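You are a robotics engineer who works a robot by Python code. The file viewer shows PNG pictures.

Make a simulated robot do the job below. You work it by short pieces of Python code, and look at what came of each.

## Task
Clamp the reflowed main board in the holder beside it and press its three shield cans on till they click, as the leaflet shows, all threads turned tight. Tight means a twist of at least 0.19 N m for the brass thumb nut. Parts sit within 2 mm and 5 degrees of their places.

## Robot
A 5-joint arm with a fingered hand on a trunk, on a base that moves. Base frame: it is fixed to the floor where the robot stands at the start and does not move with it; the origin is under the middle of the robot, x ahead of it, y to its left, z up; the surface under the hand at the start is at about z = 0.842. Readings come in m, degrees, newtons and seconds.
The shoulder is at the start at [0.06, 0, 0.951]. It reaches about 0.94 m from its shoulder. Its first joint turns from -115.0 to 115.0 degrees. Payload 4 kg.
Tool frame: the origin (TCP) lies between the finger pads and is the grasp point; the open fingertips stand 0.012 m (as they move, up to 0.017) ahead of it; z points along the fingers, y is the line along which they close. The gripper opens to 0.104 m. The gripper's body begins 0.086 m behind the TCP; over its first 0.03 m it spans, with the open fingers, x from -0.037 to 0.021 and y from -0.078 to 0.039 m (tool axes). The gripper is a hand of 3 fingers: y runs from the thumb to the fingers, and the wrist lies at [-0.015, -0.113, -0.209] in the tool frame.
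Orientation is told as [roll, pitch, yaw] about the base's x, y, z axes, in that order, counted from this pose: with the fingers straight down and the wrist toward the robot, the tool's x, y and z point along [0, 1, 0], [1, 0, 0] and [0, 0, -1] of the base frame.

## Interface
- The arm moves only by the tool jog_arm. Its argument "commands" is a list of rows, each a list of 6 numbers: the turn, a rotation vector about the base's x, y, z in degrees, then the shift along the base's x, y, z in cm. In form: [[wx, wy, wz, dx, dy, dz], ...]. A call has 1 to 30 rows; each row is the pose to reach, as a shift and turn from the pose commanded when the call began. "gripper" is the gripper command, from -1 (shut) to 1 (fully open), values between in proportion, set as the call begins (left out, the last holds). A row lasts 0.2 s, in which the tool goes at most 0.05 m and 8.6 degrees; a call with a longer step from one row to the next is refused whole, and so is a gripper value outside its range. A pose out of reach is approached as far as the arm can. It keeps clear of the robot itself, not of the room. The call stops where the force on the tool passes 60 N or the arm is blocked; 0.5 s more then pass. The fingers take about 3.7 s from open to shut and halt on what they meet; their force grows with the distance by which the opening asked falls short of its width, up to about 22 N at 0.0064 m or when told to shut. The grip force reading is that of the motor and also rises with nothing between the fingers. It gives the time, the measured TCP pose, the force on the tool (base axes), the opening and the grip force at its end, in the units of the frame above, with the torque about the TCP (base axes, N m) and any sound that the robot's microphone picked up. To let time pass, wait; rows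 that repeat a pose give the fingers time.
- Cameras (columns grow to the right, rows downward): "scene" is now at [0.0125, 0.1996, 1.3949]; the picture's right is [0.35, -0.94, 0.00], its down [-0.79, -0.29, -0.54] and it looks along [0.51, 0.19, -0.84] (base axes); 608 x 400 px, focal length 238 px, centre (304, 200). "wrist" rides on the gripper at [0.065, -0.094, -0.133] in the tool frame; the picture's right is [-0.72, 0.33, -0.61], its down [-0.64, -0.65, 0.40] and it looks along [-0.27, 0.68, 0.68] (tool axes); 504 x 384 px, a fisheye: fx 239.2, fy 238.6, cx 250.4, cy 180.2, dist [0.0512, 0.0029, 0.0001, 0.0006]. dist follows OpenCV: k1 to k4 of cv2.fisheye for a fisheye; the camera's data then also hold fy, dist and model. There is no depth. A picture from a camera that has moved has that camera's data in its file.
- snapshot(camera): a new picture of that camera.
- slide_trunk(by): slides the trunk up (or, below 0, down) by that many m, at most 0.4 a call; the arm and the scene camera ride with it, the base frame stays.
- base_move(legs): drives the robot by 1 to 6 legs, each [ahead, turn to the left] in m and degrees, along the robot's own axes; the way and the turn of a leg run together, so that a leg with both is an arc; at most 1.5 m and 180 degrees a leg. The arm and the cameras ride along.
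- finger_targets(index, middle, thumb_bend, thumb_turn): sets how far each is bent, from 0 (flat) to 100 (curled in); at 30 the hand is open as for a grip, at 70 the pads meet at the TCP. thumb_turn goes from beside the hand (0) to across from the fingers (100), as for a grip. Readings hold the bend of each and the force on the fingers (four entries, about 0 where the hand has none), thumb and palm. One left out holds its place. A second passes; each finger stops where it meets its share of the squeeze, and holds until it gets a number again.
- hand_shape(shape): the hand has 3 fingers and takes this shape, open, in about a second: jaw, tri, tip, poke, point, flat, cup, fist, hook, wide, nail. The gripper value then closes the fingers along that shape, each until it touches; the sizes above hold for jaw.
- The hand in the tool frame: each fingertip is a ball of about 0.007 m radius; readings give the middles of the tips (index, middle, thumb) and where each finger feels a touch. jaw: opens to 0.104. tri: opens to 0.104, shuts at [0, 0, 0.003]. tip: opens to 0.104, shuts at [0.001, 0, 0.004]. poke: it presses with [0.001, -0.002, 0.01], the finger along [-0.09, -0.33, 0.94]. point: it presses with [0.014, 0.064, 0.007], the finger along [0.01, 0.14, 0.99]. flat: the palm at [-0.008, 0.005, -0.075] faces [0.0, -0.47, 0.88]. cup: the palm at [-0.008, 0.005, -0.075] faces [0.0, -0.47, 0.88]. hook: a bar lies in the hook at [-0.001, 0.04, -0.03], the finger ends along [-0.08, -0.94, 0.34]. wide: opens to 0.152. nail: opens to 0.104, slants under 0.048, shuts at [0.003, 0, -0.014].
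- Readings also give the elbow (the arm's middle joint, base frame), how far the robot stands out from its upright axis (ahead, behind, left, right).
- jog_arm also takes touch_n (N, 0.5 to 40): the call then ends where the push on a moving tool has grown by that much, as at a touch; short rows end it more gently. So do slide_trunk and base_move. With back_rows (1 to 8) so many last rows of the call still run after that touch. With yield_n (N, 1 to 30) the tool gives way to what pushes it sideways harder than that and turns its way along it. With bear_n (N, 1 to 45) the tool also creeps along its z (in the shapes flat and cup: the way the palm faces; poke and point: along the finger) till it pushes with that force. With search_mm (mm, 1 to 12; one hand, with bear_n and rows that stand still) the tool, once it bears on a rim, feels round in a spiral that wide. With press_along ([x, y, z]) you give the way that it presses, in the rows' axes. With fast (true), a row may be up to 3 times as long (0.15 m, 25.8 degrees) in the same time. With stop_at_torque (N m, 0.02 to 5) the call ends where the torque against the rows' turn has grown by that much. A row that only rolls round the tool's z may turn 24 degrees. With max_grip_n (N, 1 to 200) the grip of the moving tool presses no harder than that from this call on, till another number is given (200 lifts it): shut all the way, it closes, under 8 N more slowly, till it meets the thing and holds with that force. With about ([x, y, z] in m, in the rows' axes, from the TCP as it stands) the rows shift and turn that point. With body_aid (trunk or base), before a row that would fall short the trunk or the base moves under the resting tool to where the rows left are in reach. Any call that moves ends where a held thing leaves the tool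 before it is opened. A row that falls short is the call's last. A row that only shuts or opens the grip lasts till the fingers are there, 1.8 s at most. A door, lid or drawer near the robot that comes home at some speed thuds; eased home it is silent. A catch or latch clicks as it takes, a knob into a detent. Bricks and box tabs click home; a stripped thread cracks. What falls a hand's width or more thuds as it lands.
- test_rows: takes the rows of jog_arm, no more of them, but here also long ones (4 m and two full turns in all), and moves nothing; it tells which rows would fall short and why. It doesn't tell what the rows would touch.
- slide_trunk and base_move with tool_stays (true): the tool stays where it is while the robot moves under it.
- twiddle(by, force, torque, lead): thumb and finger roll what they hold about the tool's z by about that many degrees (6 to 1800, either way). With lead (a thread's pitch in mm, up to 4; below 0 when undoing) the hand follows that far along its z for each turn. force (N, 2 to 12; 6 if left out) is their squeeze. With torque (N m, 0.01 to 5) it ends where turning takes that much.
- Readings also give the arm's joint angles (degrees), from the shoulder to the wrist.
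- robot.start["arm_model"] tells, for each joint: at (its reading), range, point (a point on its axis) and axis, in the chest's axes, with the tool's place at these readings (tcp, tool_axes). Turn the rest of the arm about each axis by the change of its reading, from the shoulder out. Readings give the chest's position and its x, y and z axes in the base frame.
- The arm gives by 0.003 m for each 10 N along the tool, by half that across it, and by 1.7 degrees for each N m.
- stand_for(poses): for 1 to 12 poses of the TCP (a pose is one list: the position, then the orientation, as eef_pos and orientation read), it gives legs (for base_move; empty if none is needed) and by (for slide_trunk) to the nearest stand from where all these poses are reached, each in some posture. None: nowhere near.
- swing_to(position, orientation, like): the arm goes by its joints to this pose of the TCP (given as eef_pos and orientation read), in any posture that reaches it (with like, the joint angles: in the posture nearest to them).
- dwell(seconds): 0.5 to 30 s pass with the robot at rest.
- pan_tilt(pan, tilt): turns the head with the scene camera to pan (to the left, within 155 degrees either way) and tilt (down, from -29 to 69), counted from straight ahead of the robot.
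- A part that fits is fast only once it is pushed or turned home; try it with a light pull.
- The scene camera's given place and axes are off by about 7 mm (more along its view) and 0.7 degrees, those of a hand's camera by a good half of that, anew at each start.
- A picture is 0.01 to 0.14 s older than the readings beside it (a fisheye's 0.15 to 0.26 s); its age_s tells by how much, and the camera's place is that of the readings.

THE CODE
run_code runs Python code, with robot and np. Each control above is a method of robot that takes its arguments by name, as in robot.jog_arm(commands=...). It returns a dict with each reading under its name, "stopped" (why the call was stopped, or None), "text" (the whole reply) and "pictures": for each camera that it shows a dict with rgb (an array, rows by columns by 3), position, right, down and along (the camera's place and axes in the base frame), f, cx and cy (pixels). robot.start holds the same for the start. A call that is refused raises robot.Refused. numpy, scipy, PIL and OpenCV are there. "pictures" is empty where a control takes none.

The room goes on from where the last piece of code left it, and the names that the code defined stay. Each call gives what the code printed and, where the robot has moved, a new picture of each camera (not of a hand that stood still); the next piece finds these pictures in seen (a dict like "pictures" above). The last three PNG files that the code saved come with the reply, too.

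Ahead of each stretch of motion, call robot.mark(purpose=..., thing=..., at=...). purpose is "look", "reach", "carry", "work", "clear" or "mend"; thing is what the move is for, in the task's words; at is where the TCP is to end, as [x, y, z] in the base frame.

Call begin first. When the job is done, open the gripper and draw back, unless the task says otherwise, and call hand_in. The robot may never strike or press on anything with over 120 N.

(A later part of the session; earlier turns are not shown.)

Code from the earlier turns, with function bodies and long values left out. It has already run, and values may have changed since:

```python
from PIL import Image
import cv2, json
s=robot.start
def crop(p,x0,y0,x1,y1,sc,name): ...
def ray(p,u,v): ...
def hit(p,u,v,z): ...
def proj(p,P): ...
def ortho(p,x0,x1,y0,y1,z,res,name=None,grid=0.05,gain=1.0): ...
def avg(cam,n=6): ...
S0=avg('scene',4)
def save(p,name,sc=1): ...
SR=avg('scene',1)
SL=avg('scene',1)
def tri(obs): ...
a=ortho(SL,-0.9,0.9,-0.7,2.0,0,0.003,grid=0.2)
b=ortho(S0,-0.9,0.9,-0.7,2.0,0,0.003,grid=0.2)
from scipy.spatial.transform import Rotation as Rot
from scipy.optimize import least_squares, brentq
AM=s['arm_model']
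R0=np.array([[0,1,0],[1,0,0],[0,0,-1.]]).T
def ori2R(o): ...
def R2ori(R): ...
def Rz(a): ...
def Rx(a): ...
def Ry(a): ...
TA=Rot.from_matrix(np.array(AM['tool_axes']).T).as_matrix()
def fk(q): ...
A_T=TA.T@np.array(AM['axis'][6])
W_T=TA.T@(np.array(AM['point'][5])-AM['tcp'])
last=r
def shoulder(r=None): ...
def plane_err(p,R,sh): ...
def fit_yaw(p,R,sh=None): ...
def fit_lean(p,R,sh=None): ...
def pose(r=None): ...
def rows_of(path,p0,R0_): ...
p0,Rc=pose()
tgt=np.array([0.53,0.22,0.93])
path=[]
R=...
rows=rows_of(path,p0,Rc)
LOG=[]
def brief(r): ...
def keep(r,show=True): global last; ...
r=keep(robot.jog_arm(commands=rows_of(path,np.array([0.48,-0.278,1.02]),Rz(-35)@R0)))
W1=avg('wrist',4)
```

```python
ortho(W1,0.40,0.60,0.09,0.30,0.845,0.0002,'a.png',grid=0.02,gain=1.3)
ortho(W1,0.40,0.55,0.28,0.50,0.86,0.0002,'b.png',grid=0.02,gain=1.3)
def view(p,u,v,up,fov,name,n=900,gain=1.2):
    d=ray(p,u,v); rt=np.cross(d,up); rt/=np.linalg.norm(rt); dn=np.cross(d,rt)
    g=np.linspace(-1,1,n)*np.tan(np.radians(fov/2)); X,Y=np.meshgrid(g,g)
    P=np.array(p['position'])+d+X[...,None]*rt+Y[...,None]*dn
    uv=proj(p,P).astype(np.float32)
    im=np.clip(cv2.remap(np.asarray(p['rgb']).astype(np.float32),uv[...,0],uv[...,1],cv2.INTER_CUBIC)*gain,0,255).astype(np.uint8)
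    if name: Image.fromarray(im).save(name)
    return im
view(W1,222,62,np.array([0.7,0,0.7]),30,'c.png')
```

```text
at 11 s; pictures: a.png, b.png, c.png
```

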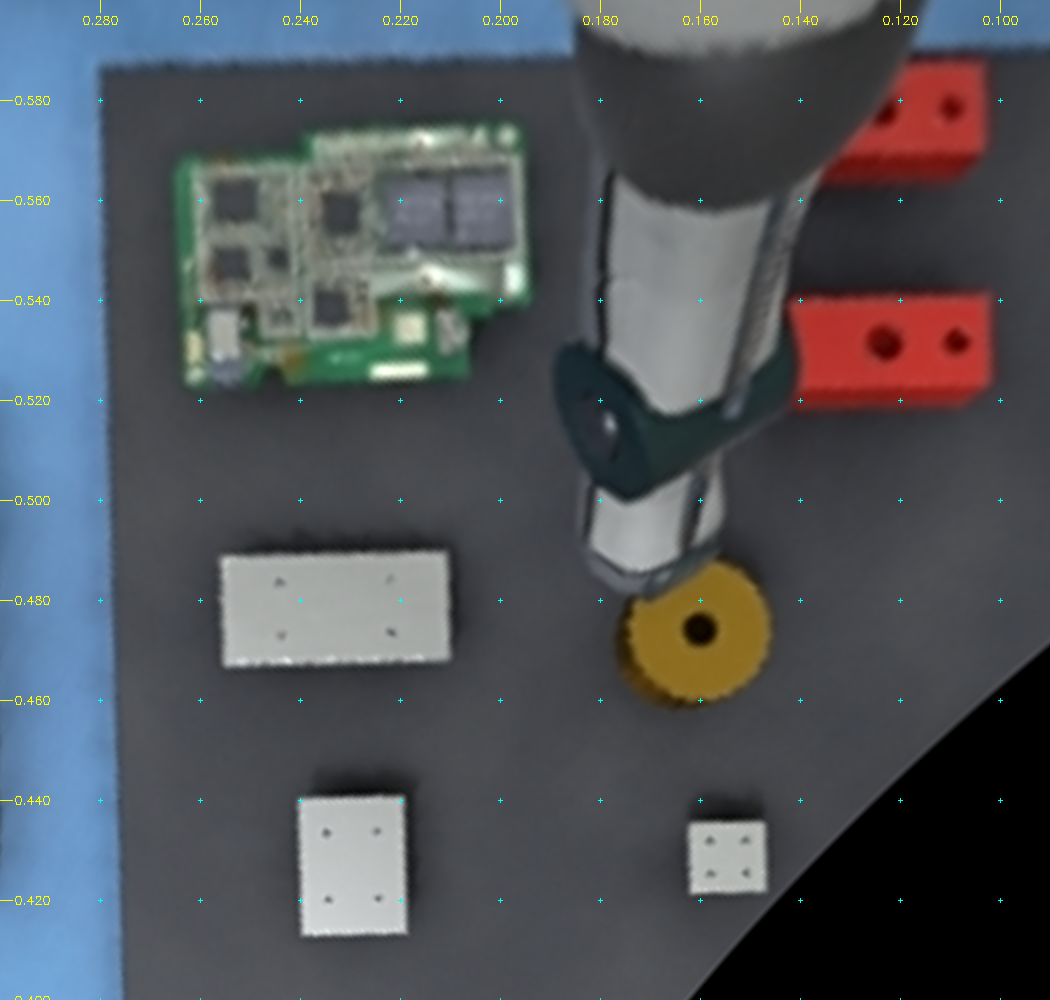

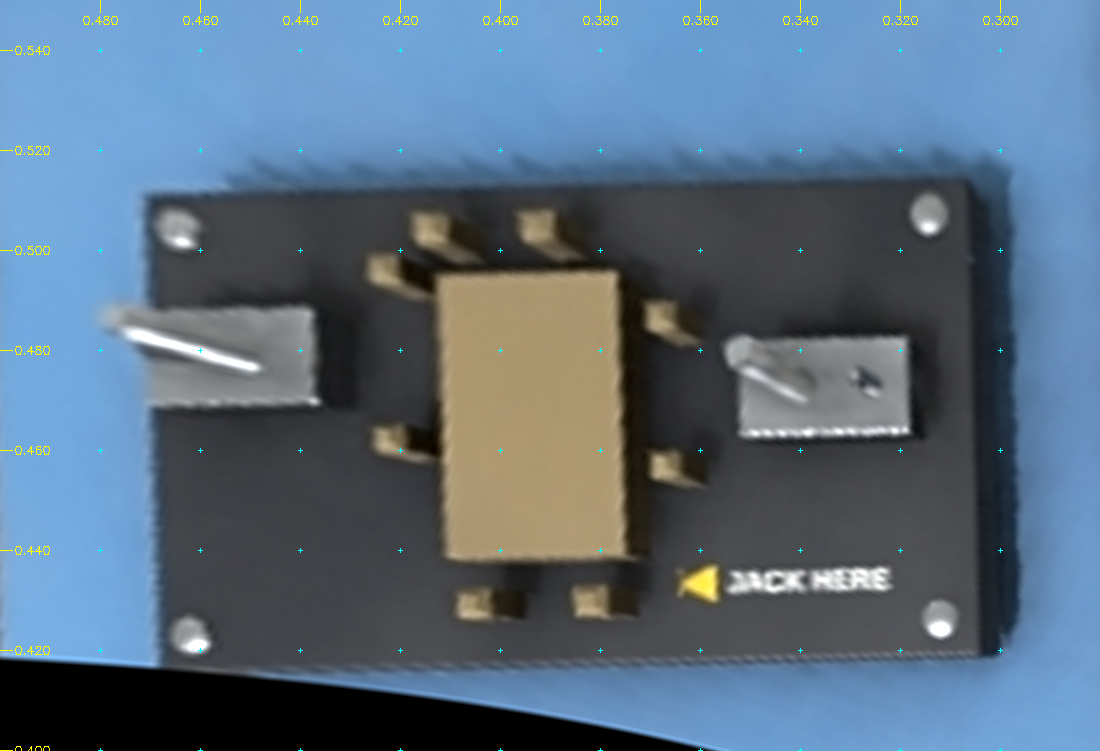

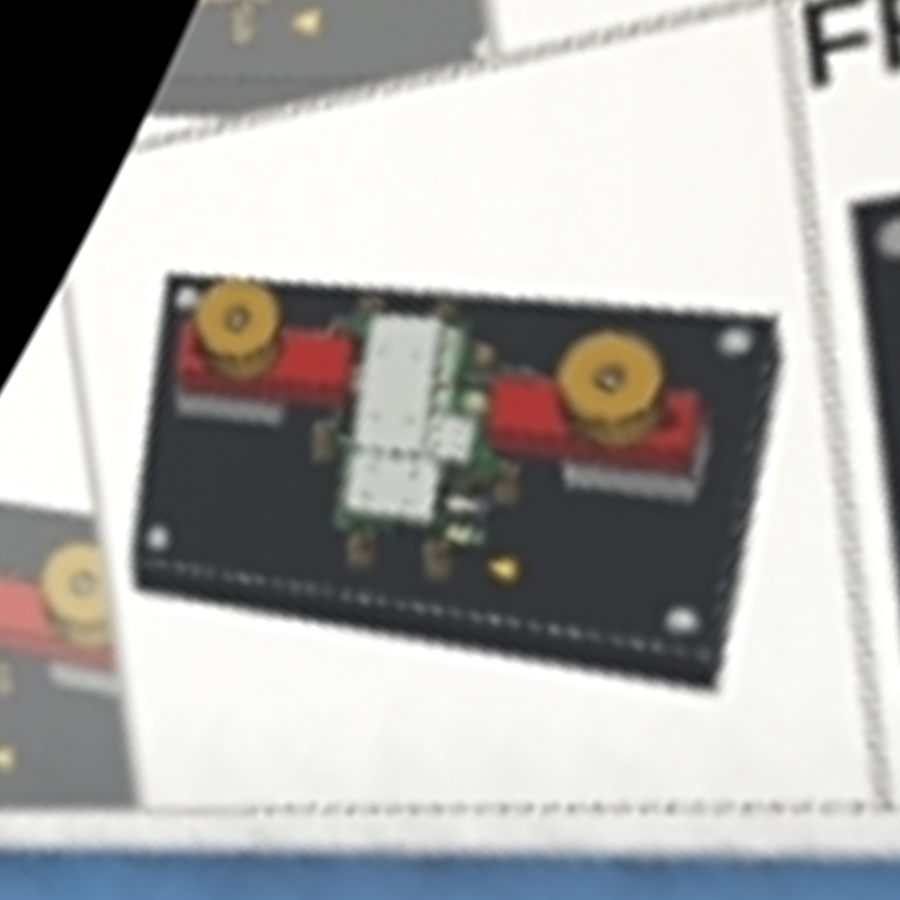

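```python
FK=[]
def rec(r,n=3):
    w=avg('wrist',n); FK.append((r['shape'],r['bend'],r['fingertips'],r['finger_gap'],w,r)); return w
FK.append((r['shape'],r['bend'],r['fingertips'],r['finger_gap'],W1,r))
r=keep(robot.hand_shape(shape='nail')); W2=rec(r); save(W2,'a.png',2.2)
r=keep(robot.jog_arm(commands=[[0]*6],gripper=0.0)); W3=rec(r); save(W3,'b.png',2.2)
print(r['text'])
view(W3,275,160,np.array([0.7,0,0.7]),36,'c.png')
```

```text
time_s 11.5 | stopped None | eef_pos [0.5316, 0.2189, 0.93] | orientation [-0.3, -0.1, 23.7] | force [-0.1, 0.7, 0.1] | moment [-0.06, 0.01, 0.05] | finger_gap 0.0979 | grasp_force 0.0 | bend [31.0, 90.0, 30.0, 97.0] | finger forces [0.0, 0.0, 0.0, 0.1, 0.0, 0.0] | fingertips [[0.0001, 0.058, 0.0017], [-0.0089, -0.004, -0.0432], [-0.0002, -0.0587, 0.0018]] | joint angles [-23.4, 7.1, 0.0, 112.9, 0.0, 22.8, -0.6] | robot x, y, heading [0.003, -0.0017, -0.1] | chest position [-0.0003, -0.0004, 0.9508]
time_s 14.0 | stopped None | eef_pos [0.5316, 0.2189, 0.93] | orientation [-0.3, -0.1, 23.7] | force [-0.3, -0.3, -0.6] | moment [0.0, -0.03, 0.01] | finger_gap 0.0529 | grasp_force 0.1 | bend [57.0, 93.0, 38.0, 100.0] | finger forces [0.1, 0.0, 0.0, 0.1, 0.0, 0.0] | fingertips [[0.0007, 0.0316, -0.0111], [-0.0089, -0.0041, -0.0467], [-0.0002, -0.0338, -0.0113]] | joint angles [-23.4, 7.2, 0.0, 112.9, 0.0, 22.9, -0.6] | robot x, y, heading [0.003, -0.0017, -0.1] | chest position [-0.0003, -0.0004, 0.9508]
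   EXTRA {'mean force': [0.14, -0.01, -0.05], "joints allow a turn about the tool's z of": [0.0, 0.0]}
time_s: 14.0
eef_pos: [0.5316, 0.2189, 0.93]
orientation: [-0.3, -0.1, 23.7]
force: [-0.3, -0.3, -0.6]
mean force: [0.14, -0.01, -0.05]
moment: [0.0, -0.03, 0.01]
finger_gap: 0.0529
grasp_force: 0.1
shape: nail
bend: [57.0, 93.0, 38.0, 100.0]
finger forces: [0.1, 0.0, 0.0, 0.1, 0.0, 0.0]
fingertips: [[0.0007, 0.0316, -0.0111], [-0.0089, -0.0041, -0.0467], [-0.0002, -0.0338, -0.0113]]
joint angles: [-23.4, 7.2, 0.0, 112.9, 0.0, 22.9, -0.6]
elbow: [0.1328, 0.0314, 1.2832]
joints allow a turn about the tool's z of: [0.0, 0.0]
trunk travel left (down, up): [-0.464, 0.526]
robot x, y, heading: [0.003, -0.0017, -0.1]
stands out: [0.594, 0.286, 0.326, 0.326]
chest position: [-0.0003, -0.0004, 0.9508]
chest axes: [[1.0, 0.0, 0.0], [0.0, 1.0, -0.0001], [0.0, 0.0001, 1.0]]
head pan, tilt: [12.1, 48.0]
at 14 s; pictures: scene, wrist, a.png, b.png, c.png
```

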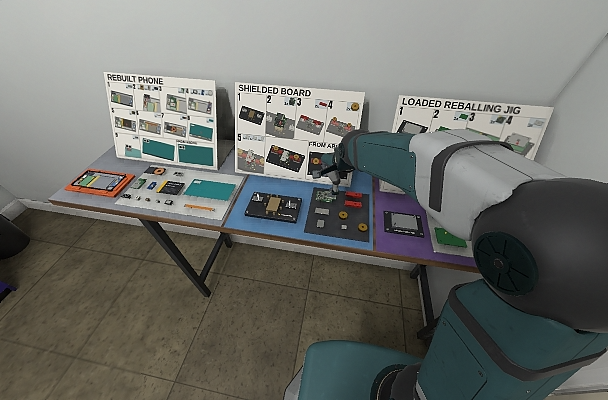

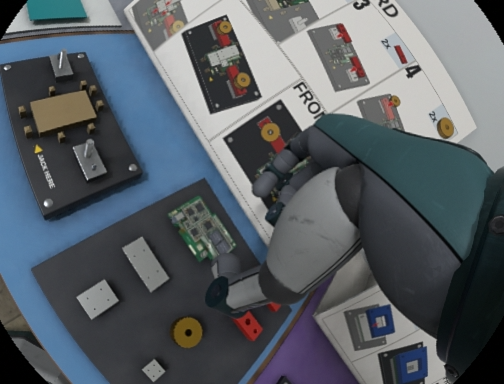

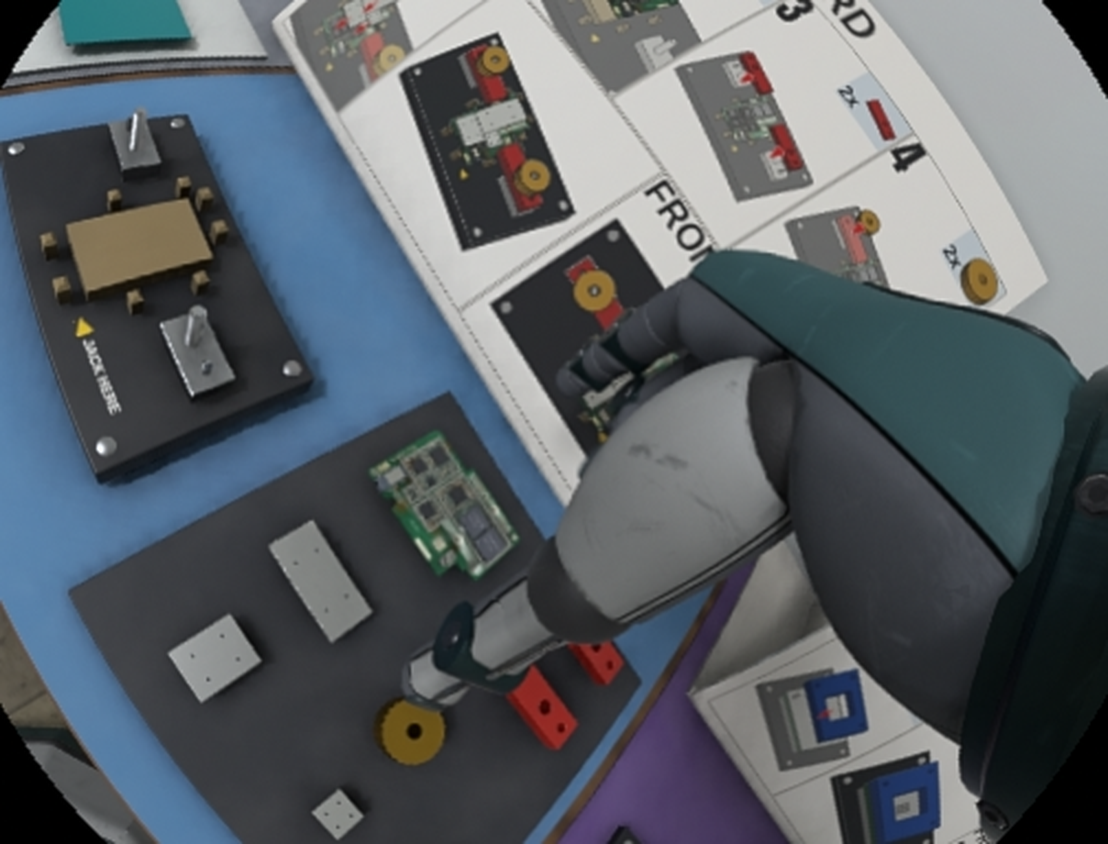

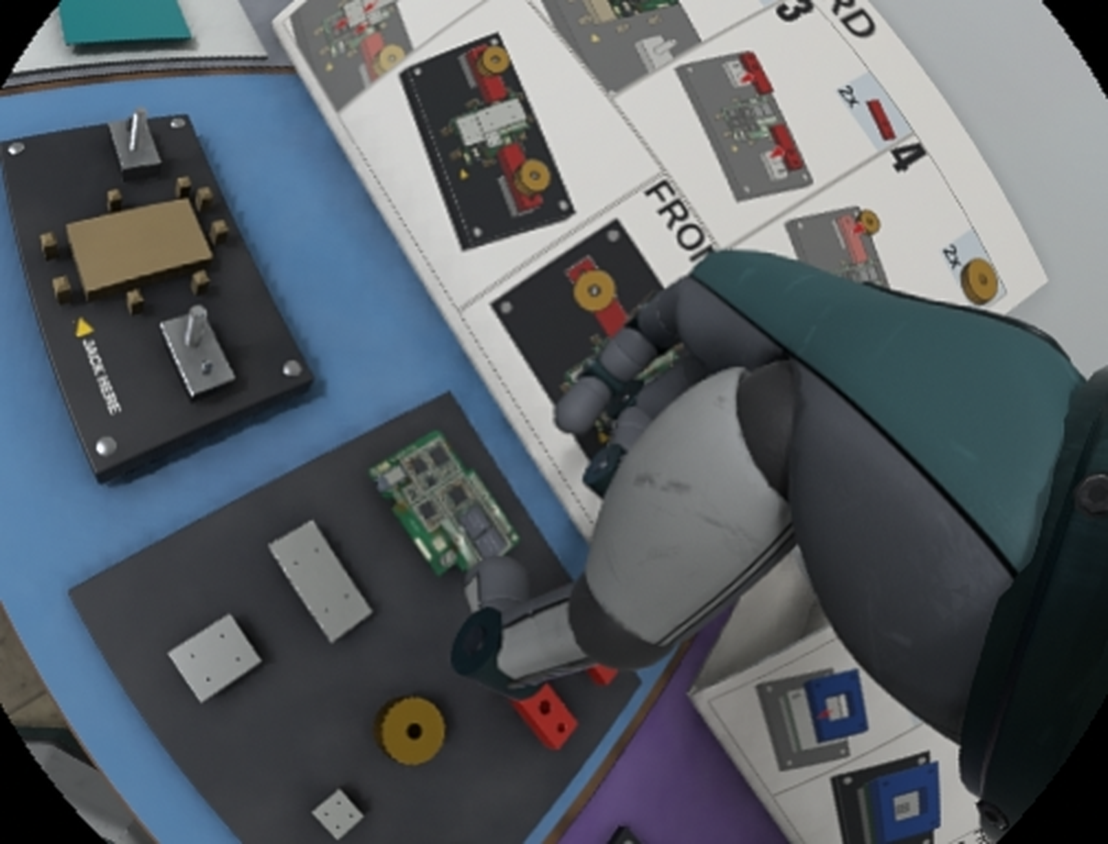

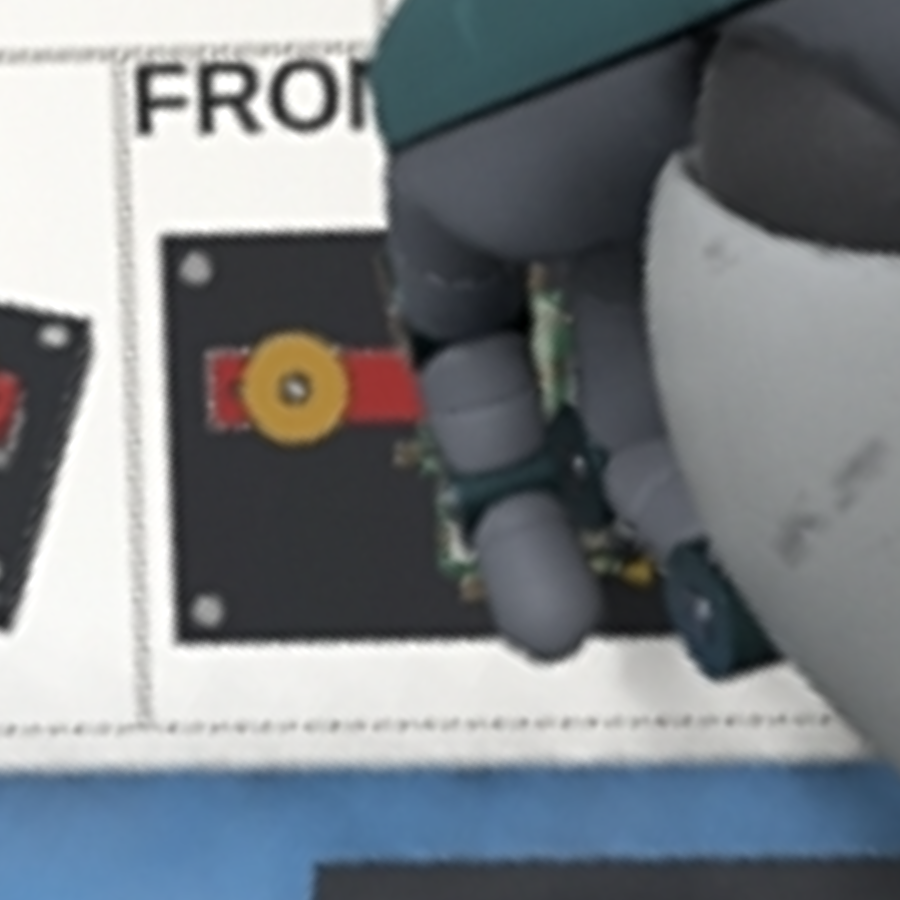

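```python
ims=[]
for p in (S0,SR):
    im=np.ascontiguousarray(cv2.resize(np.clip(p['rgb']*1.6,0,255).astype(np.uint8),None,fx=2,fy=2,interpolation=cv2.INTER_CUBIC))
    for z in (0.7,0.75,0.8,0.85,0.95):
        u=proj(p,[0.06,0,z])*2; cv2.circle(im,(int(u[0]),int(u[1])),3,(255,0,0),-1); cv2.putText(im,str(z),(int(u[0])+4,int(u[1])),0,0.45,(255,255,0),1)
    ims.append(im[400:,300:1100])
Image.fromarray(np.vstack(ims)).save('a.png')
Image.fromarray(np.hstack([ortho(p,-0.25,0.45,-0.3,0.35,0.8,0.0015,grid=0.1,gain=1.6) for p in (S0,SR,SL)])).save('b.png')
```

```text
at 14 s; pictures: a.png, b.png
```

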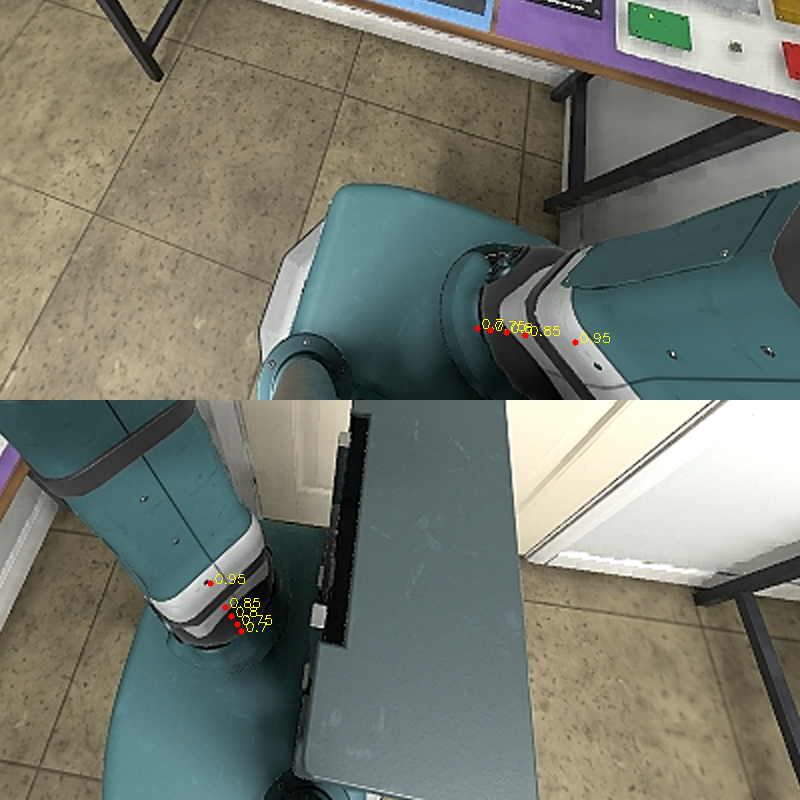

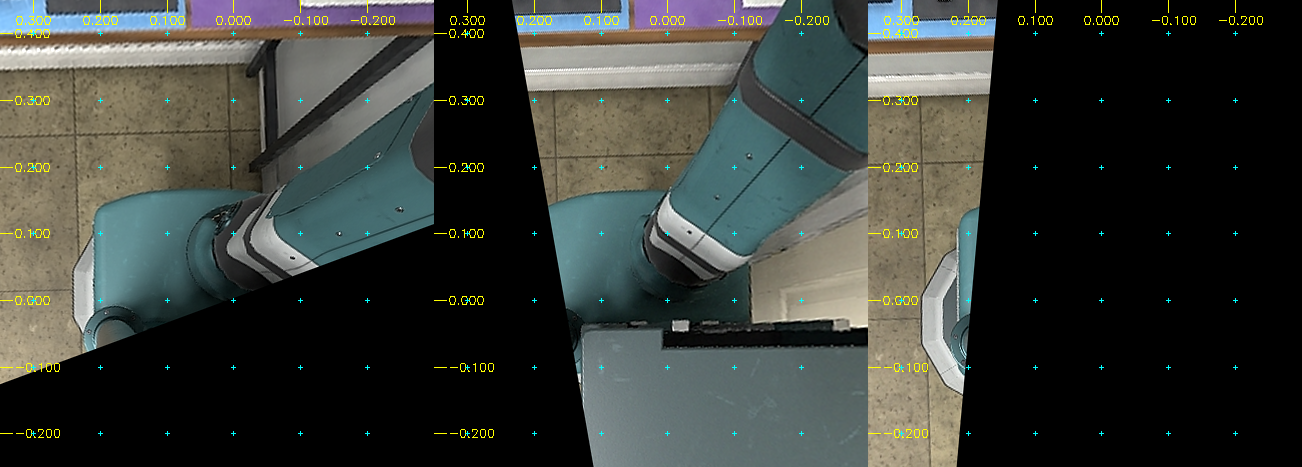

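```python
def tool(yaw,lean=0): return Rz(yaw)@R0@Ry(lean)
pk=np.array([0.549,0.224,0.845]); pl=np.array([0.473,0.388,0.862])
for ys in (0.5,0.55,0.6): print('pick',ys,fit_lean(pk,tool(0),np.array([0,ys,0.95]))[1])
for sh in ((0.22,-0.03),(0.2,0),(0.24,-0.04)): print('place',sh,fit_lean(pl,tool(90),np.array([*sh,0.95]))[1])
robot.mark(purpose='reach',thing='reflowed main board',at=list(pk))
r=keep(robot.base_move(legs=[[0,-90]],tool_stays=True)); print(r['text'])
W4=avg('wrist',3)
```

```text
pick 0.5 -21.62157639496631
pick 0.55 -25.56036817345709
pick 0.6 -29.62663538513542
place (0.22, -0.03) -25.766738518782763
place (0.2, 0) -29.924909878556004
place (0.24, -0.04) -23.205552546251933
time_s 16.4 | stopped None | eef_pos [0.5306, 0.2176, 0.9279] | orientation [0.1, 0.2, 24.1] | force [-0.1, -0.9, 0.3] | moment [-0.01, -0.01, -0.02] | finger_gap 0.0523 | grasp_force 0.0 | bend [57.0, 93.0, 38.0, 100.0] | finger forces [0.0, 0.1, 0.0, 0.1, 0.1, 0.0] | fingertips [[0.0003, 0.0327, -0.0107], [-0.0089, -0.0041, -0.0467], [0.0004, -0.0339, -0.0117]] | joint angles [-34.7, 8.1, 0.0, 111.7, 0.0, 23.5, 0.2] | robot x, y, heading [0.0002, 0.0013, -10.1] | chest position [-0.0002, -0.0003, 0.9508]
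   EXTRA {'cut short': 'leg 1'}
time_s: 16.4
eef_pos: [0.5306, 0.2176, 0.9279]
orientation: [0.1, 0.2, 24.1]
force: [-0.1, -0.9, 0.3]
moment: [-0.01, -0.01, -0.02]
finger_gap: 0.0523
grasp_force: 0.0
shape: nail
bend: [57.0, 93.0, 38.0, 100.0]
finger forces: [0.0, 0.1, 0.0, 0.1, 0.1, 0.0]
fingertips: [[0.0003, 0.0327, -0.0107], [-0.0089, -0.0041, -0.0467], [0.0004, -0.0339, -0.0117]]
joint angles: [-34.7, 8.1, 0.0, 111.7, 0.0, 23.5, 0.2]
elbow: [0.1352, 0.0231, 1.2828]
trunk travel left (down, up): [-0.464, 0.526]
robot x, y, heading: [0.0002, 0.0013, -10.1]
stands out: [0.542, 0.286, 0.357, 0.326]
chest position: [-0.0002, -0.0003, 0.9508]
chest axes: [[0.9834, -0.1816, -0.0001], [0.1816, 0.9834, -0.0002], [0.0001, 0.0002, 1.0]]
head pan, tilt: [12.1, 48.0]
cut short: leg 1
at 16 s; pictures: scene, wrist
```

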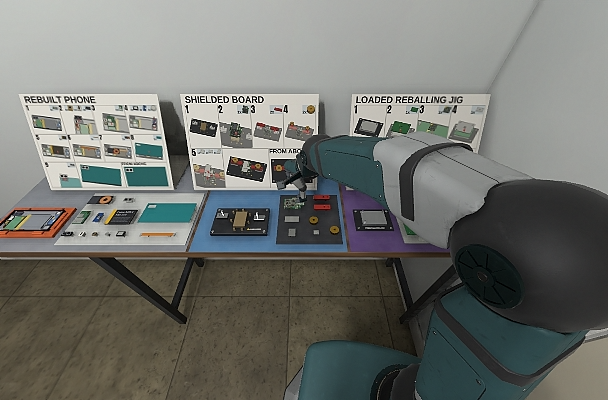

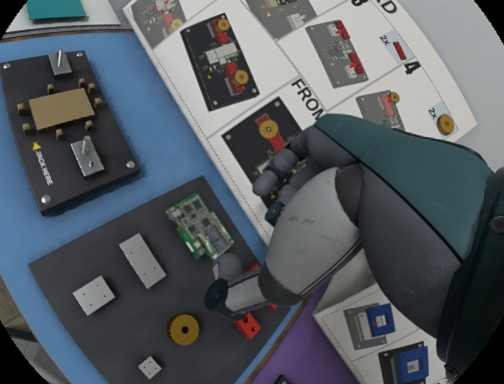

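```python
def lean_of(R):
    "R = Rz(yaw) R0 Rx(pitch) Ry(lean)"
    e=Rot.from_matrix(R0.T@R).as_euler('ZXY',degrees=True); return -e[0],e[1],e[2]
def tool(yaw,lean=0,pitch=0): return Rz(yaw)@R0@Rx(pitch)@Ry(lean)
def yaw_for(p,lean,pitch=0,sh=None,e0=0.,near=None):
    sh=shoulder() if sh is None else sh
    if near is None:
        a=tool(0,lean,pitch)@A_T
        near=np.degrees(np.arctan2(p[1]-sh[1],p[0]-sh[0])-np.arctan2(a[1],a[0]))
    return brentq(lambda y: plane_err(p,tool(y,lean,pitch),sh)-e0,near-40,near+40)
def e_now():
    p,R=pose(); return plane_err(p,R,shoulder())
def plan(to,lean=None,pitch=0,via=(),step=0.035,astep=6.5,ease=True,nmin=1):
    "flowing path of reachable poses; via are Bezier control points"
    p0,Rc=pose(); y0,pi0,l0=lean_of(Rc); e0=e_now(); lean=l0 if lean is None else lean; pitch=pi0 if pitch is None else pitch
    C=[p0]+[np.array(v,float) for v in via]+[np.array(to,float)]
    def bez(t):
        P=C
        while len(P)>1: P=[a+(b-a)*t for a,b in zip(P[:-1],P[1:])]
        return P[0]
    for n in range(nmin,31):
        path=[]
        for t in np.linspace(0,1,n+1)[1:]:
            e=0.5*t+0.5*t*t*(3-2*t) if ease else t
            p=bez(e); l=l0+(lean-l0)*e; pi=pi0+(pitch-pi0)*e
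            path.append((p,tool(yaw_for(p,l,pi,e0=e0),l,pi)))
        q=[(p0,Rc)]+path
        if all(np.linalg.norm(a[0]-b[0])<=step and np.degrees(Rot.from_matrix(a[1]@b[1].T).magnitude())<=astep for a,b in zip(q[:-1],q[1:])): break
    return rows_of(path,p0,Rc)
def go(to,lean=None,pitch=0,via=(),step=0.035,astep=6.5,ease=True,nmin=1,hold=0,show=True,**kw):
    rows=plan(to,lean,pitch,via,step,astep,ease,nmin); rows+= [rows[-1]]*hold
    return keep(robot.jog_arm(commands=[[float(x) for x in q] for q in rows],**kw),show)
V=[]
def shot(n=3):
    w=avg('wrist',n); w['r']=last; V.append(w); return w
W1['r']=LOG[1];W3['r']=LOG[3];W4['r']=LOG[4];V+= [W1,W3,W4]
print(e_now())
r=go([0.53,0.33,0.92],0); w=shot(); save(w,'a.png',2.2)
r=go([0.47,0.42,0.93],0); w=shot(); save(w,'b.png',2.2)
S2=avg('scene',3)
```

```text
0.0003612284579590146
time_s 17.6 | stopped None | eef_pos [0.5304, 0.3304, 0.9216] | orientation [-0.1, 0.1, 34.6] | force [-0.2, -0.6, 0.0] | moment [-0.01, -0.04, -0.01] | finger_gap 0.0523 | grasp_force 0.1 | bend [57.0, 93.0, 38.0, 100.0] | finger forces [0.0, 0.0, 0.1, 0.0, 0.0, 0.1] | fingertips [[0.0003, 0.0327, -0.0107], [-0.0089, -0.0041, -0.0467], [0.0004, -0.0339, -0.0117]] | joint angles [-44.8, 17.5, 0.0, 100.3, 0.0, 25.4, -0.1] | robot x, y, heading [0.0002, 0.0013, -10.0] | chest position [-0.0004, -0.0005, 0.9508]
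   EXTRA {"joints allow a turn about the tool's z of": [0.0, 0.0]}
time_s 18.8 | stopped None | eef_pos [0.4708, 0.4195, 0.9288] | orientation [0.0, 0.0, 44.9] | force [0.2, 0.3, -0.5] | moment [-0.02, -0.01, -0.04] | finger_gap 0.0523 | grasp_force 0.1 | bend [57.0, 93.0, 38.0, 100.0] | finger forces [0.0, 0.0, 0.1, 0.0, 0.0, 0.0] | fingertips [[0.0003, 0.0327, -0.0107], [-0.0089, -0.0041, -0.0467], [0.0004, -0.0339, -0.0117]] | joint angles [-55.3, 19.0, 0.0, 97.0, 0.0, 26.9, 0.0] | robot x, y, heading [0.0002, 0.0013, -10.0] | chest position [-0.0001, -0.0004, 0.9508]
   EXTRA {"joints allow a turn about the tool's z of": [0.0, 0.0]}
at 19 s; pictures: scene, wrist, a.png, b.png
```

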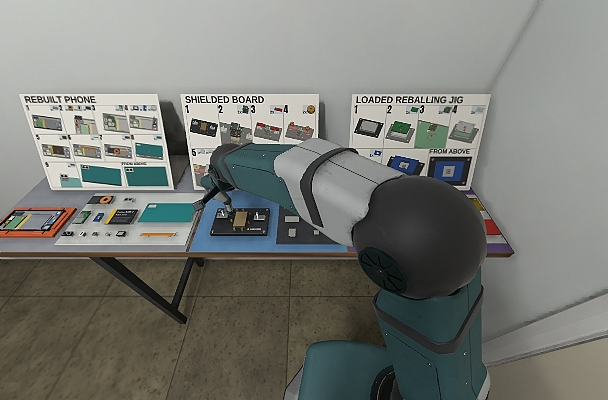

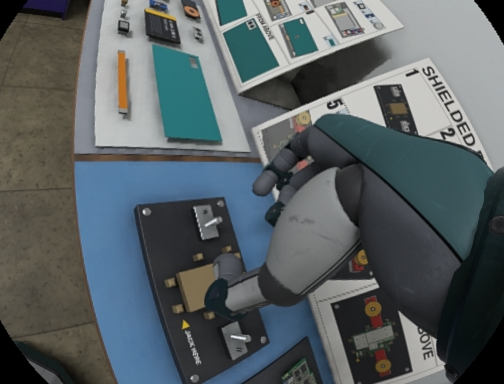

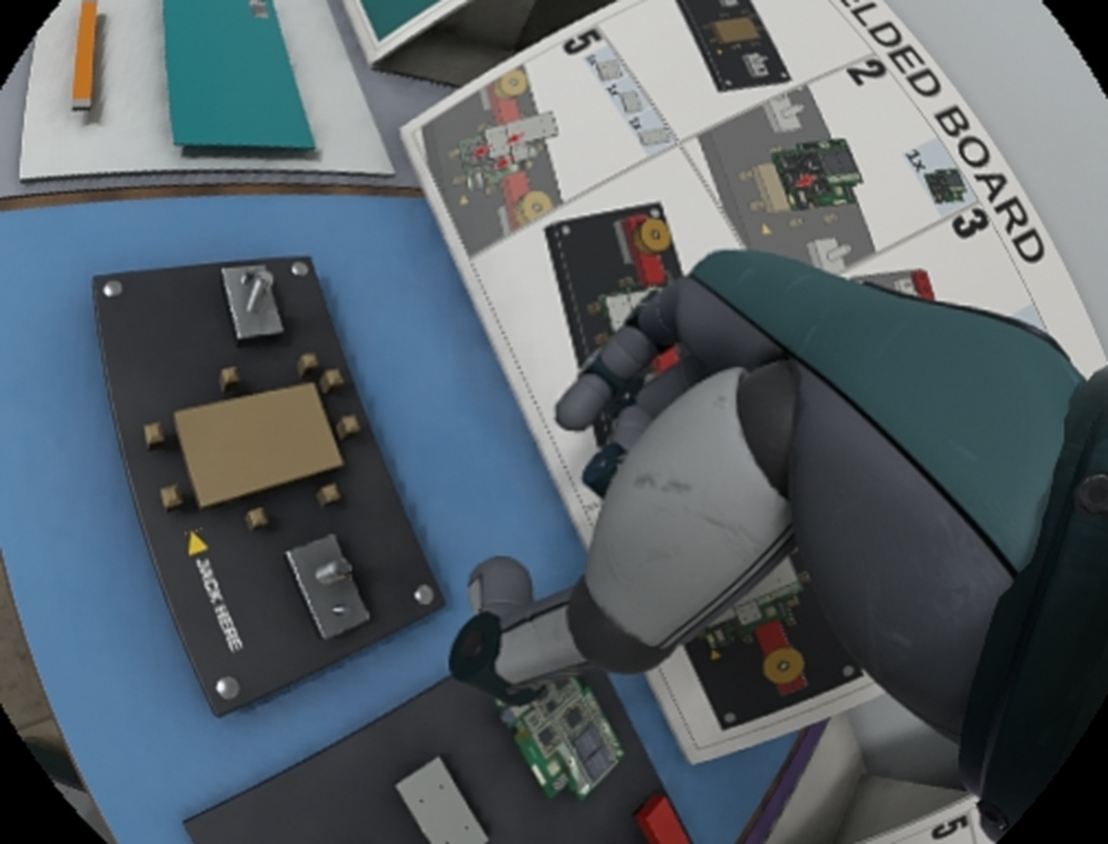

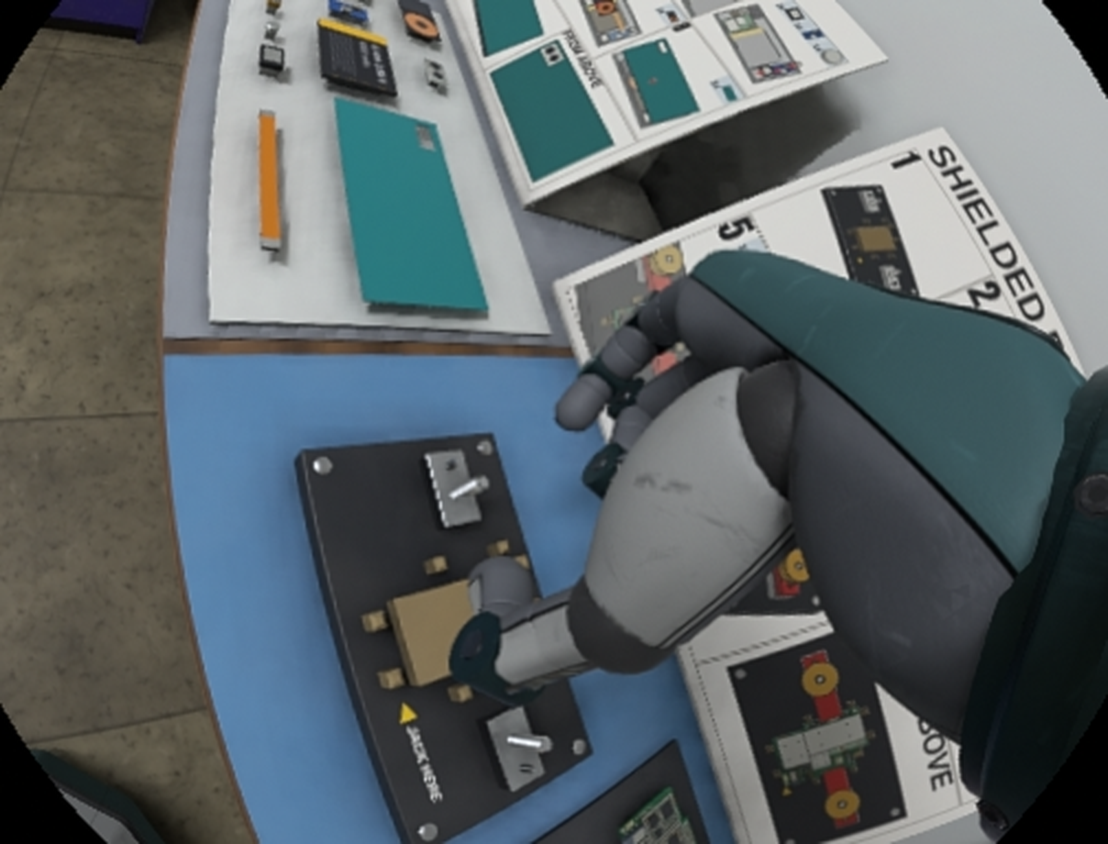

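```python
up=np.array([0.75,0,0.65])
view(V[4],372,336,up,34,'a.png',gain=1.4)
view(V[3],255,65,up,34,'b.png',gain=1.2)
view(V[3],372,80,up,30,'c.png',gain=1.2)
```

```text
at 19 s; pictures: a.png, b.png, c.png
```

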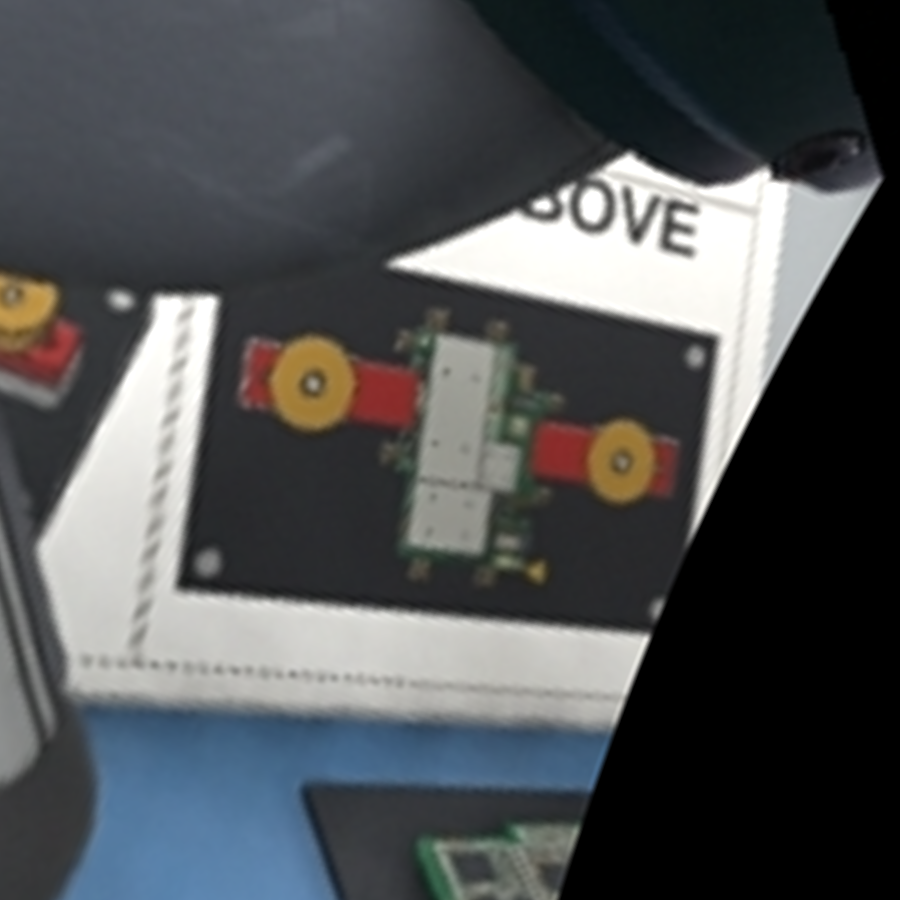

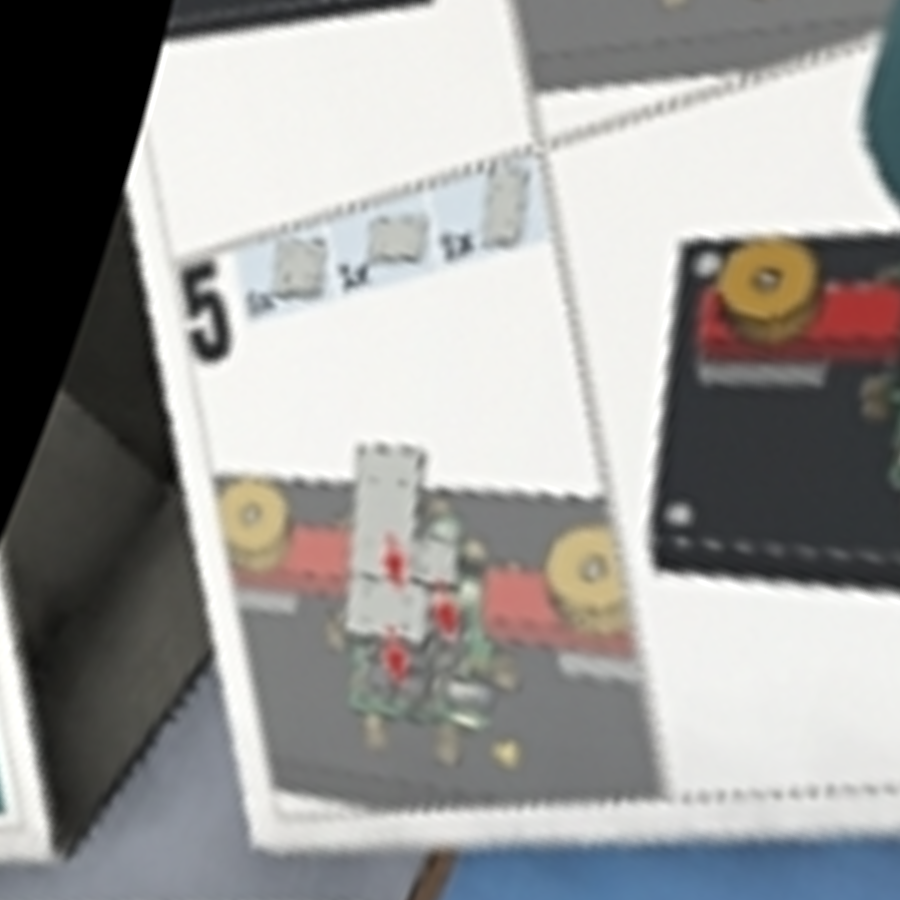

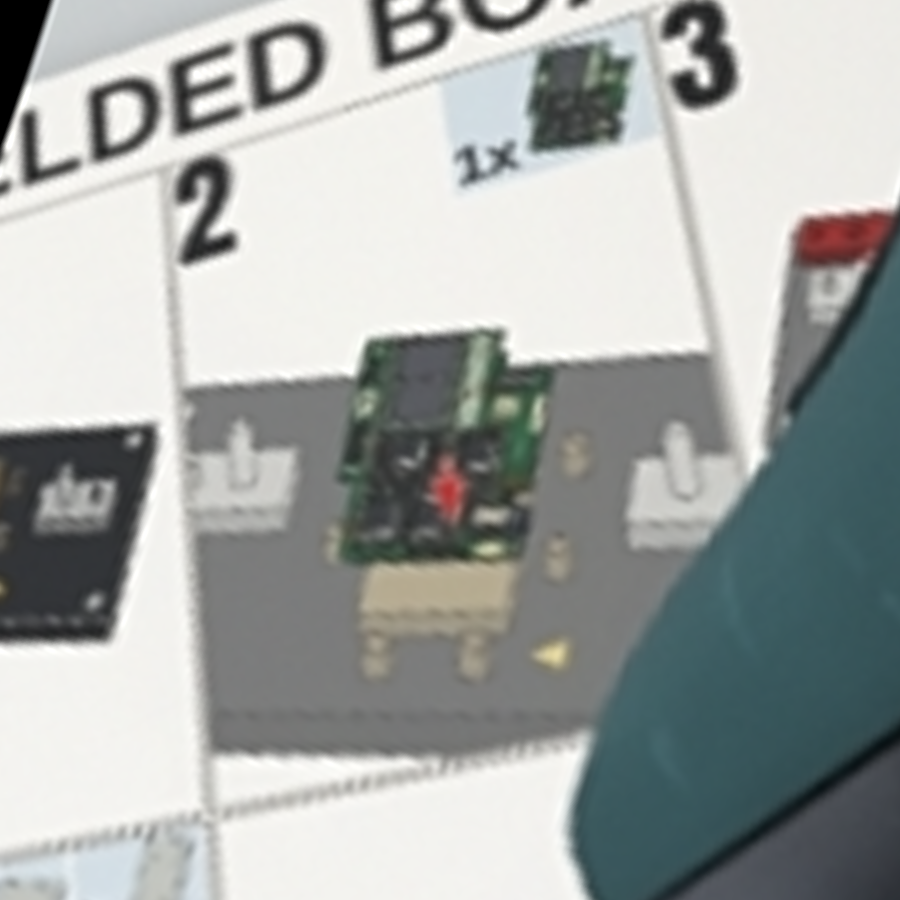

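```python
def heading(r=None):
    a=(r or last)['chest axes'][0]; return np.degrees(np.arctan2(a[1],a[0]))
def base(r=None): return np.array((r or last)['chest position'][:2])
r=go([0.33,0.50,0.935],-26)
w=shot()
r=keep(robot.base_move(legs=[[0,-90-heading()],[-0.61,0]]))
print(heading(),base())
keep(robot.pan_tilt(pan=45,tilt=52),False)
w=shot(); save(w,'a.png',2.2)
```

```text
time_s 21.3 | stopped None | eef_pos [0.3282, 0.4998, 0.9357] | orientation [-26.0, -0.1, 93.3] | force [-0.7, 0.1, -0.3] | moment [0.01, -0.01, 0.01] | finger_gap 0.0523 | grasp_force 0.1 | bend [57.0, 93.0, 38.0, 100.0] | finger forces [0.0, 0.0, 0.0, 0.0, 0.1, 0.1] | fingertips [[0.0003, 0.0327, -0.0107], [-0.0089, -0.0041, -0.0467], [0.0004, -0.0339, -0.0117]] | joint angles [-73.6, 13.2, 0.0, 106.5, 0.0, 16.1, -39.0] | robot x, y, heading [0.0002, 0.0013, -10.0] | chest position [-0.0003, -0.0003, 0.9508]
   EXTRA {"joints allow a turn about the tool's z of": [0.0, 0.0]}
time_s 28.2 | stopped None | eef_pos [0.5527, 0.3822, 0.9339] | orientation [-25.9, -0.1, 14.1] | force [0.5, 0.5, -0.9] | moment [0.01, -0.02, 0.0] | finger_gap 0.0523 | grasp_force 0.1 | bend [57.0, 93.0, 38.0, 100.0] | finger forces [0.0, 0.0, 0.1, 0.0, 0.1, 0.1] | fingertips [[0.0003, 0.0327, -0.0107], [-0.0089, -0.0041, -0.0467], [0.0004, -0.0339, -0.0117]] | joint angles [-73.7, 13.3, 0.0, 106.4, 0.0, 16.1, -38.9] | robot x, y, heading [-0.0024, 0.6098, -89.8] | chest position [-0.0014, 0.6109, 0.9509]
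-89.67914698868216 [-0.0014  0.6109]
at 30 s; pictures: scene, wrist, a.png
```

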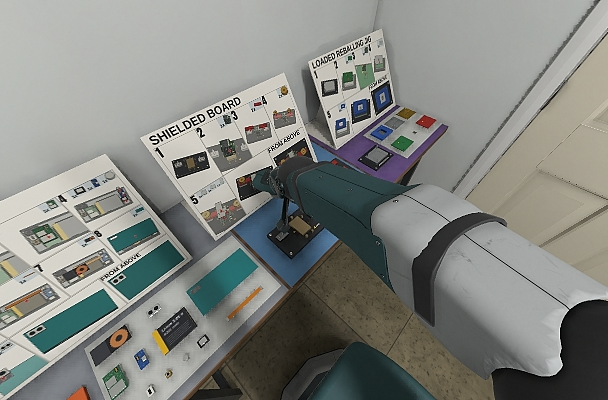

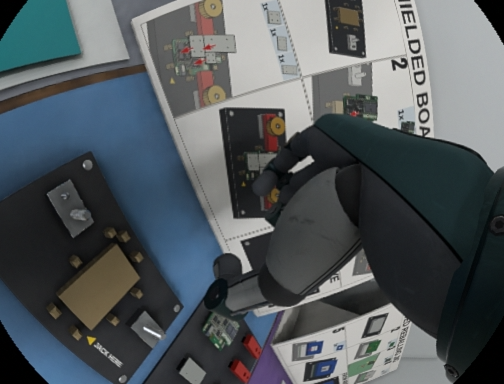

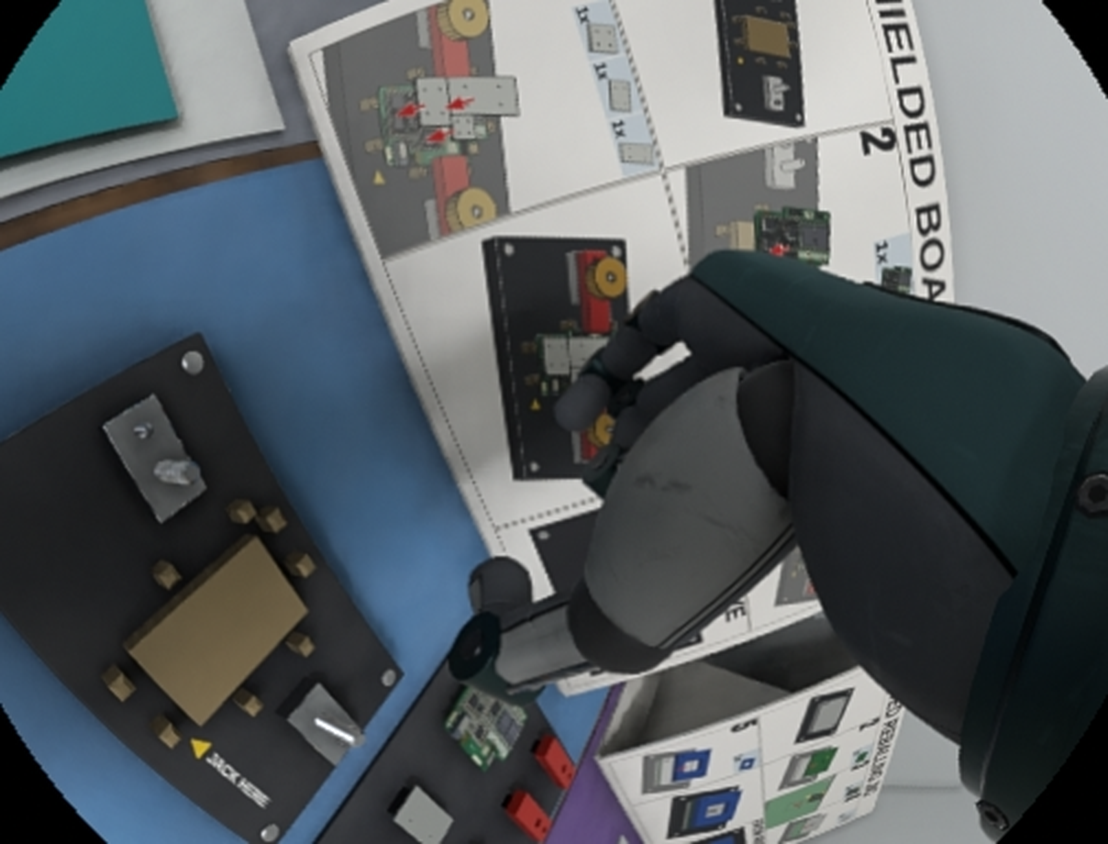

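```python
r=go([0.548,0.28,0.905],-26); w=shot(); save(w,'a.png',2.2)
r=go([0.548,0.228,0.865],-26.5); w=shot(); save(w,'b.png',2.2)
print(len(V))
for w in V:
    p,R=pose(w['r']); print(R.T@(w['position']-p),Rot.from_matrix(R.T@np.array([w['right'],w['down'],w['along']]).T).as_rotvec(degrees=True))
```

```text
time_s 30.8 | stopped None | eef_pos [0.5472, 0.2797, 0.9057] | orientation [-25.9, 0.1, 4.7] | force [-0.6, 0.1, 0.6] | moment [0.01, 0.0, 0.01] | finger_gap 0.0523 | grasp_force 0.1 | bend [57.0, 93.0, 38.0, 100.0] | finger forces [0.1, 0.0, 0.0, 0.1, 0.0, 0.0] | fingertips [[0.0003, 0.0327, -0.0107], [-0.0089, -0.0041, -0.0467], [0.0004, -0.0339, -0.0117]] | joint angles [-64.2, 20.5, 0.0, 101.2, 0.0, 14.3, -38.9] | robot x, y, heading [-0.0024, 0.6096, -89.8] | chest position [-0.0015, 0.6112, 0.9509]
   EXTRA {"joints allow a turn about the tool's z of": [0.0, 0.0]}
time_s 31.7 | stopped None | eef_pos [0.5486, 0.2288, 0.8647] | orientation [-26.7, 0.0, 1.2] | force [-0.4, -0.4, -0.6] | moment [-0.01, 0.02, 0.0] | finger_gap 0.0523 | grasp_force 0.0 | bend [57.0, 93.0, 38.0, 100.0] | finger forces [0.1, 0.0, 0.0, 0.0, 0.1, 0.1] | fingertips [[0.0003, 0.0327, -0.0107], [-0.0089, -0.0041, -0.0467], [0.0004, -0.0339, -0.0117]] | joint angles [-60.1, 27.2, 0.0, 98.5, 0.0, 9.8, -39.8] | robot x, y, heading [-0.0024, 0.6096, -89.8] | chest position [-0.0014, 0.611, 0.9509]
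   EXTRA {"joints allow a turn about the tool's z of": [0.0, 0.0]}
9
[ 0.0656 -0.0968 -0.1303] [-38.8255  48.0762 134.2632]
[ 0.0658 -0.0966 -0.1304] [-38.8775  47.9394 134.275 ]
[ 0.0654 -0.0931 -0.1345] [-38.7919  47.8681 134.3762]
[ 0.0655 -0.0951 -0.1329] [-38.7781  47.7712 134.5954]
[ 0.0665 -0.0954 -0.1318] [-38.9186  48.0172 134.3697]
[ 0.064  -0.0943 -0.1319] [-38.9846  47.8557 134.2761]
[ 0.0643 -0.0957 -0.1331] [-38.9224  47.8285 134.3653]
[ 0.0649 -0.0928 -0.1334] [-38.8327  47.9503 134.4086]
[ 0.0657 -0.0963 -0.1331] [-38.8527  47.9117 134.4023]
at 32 s; pictures: scene, wrist, a.png, b.png
```

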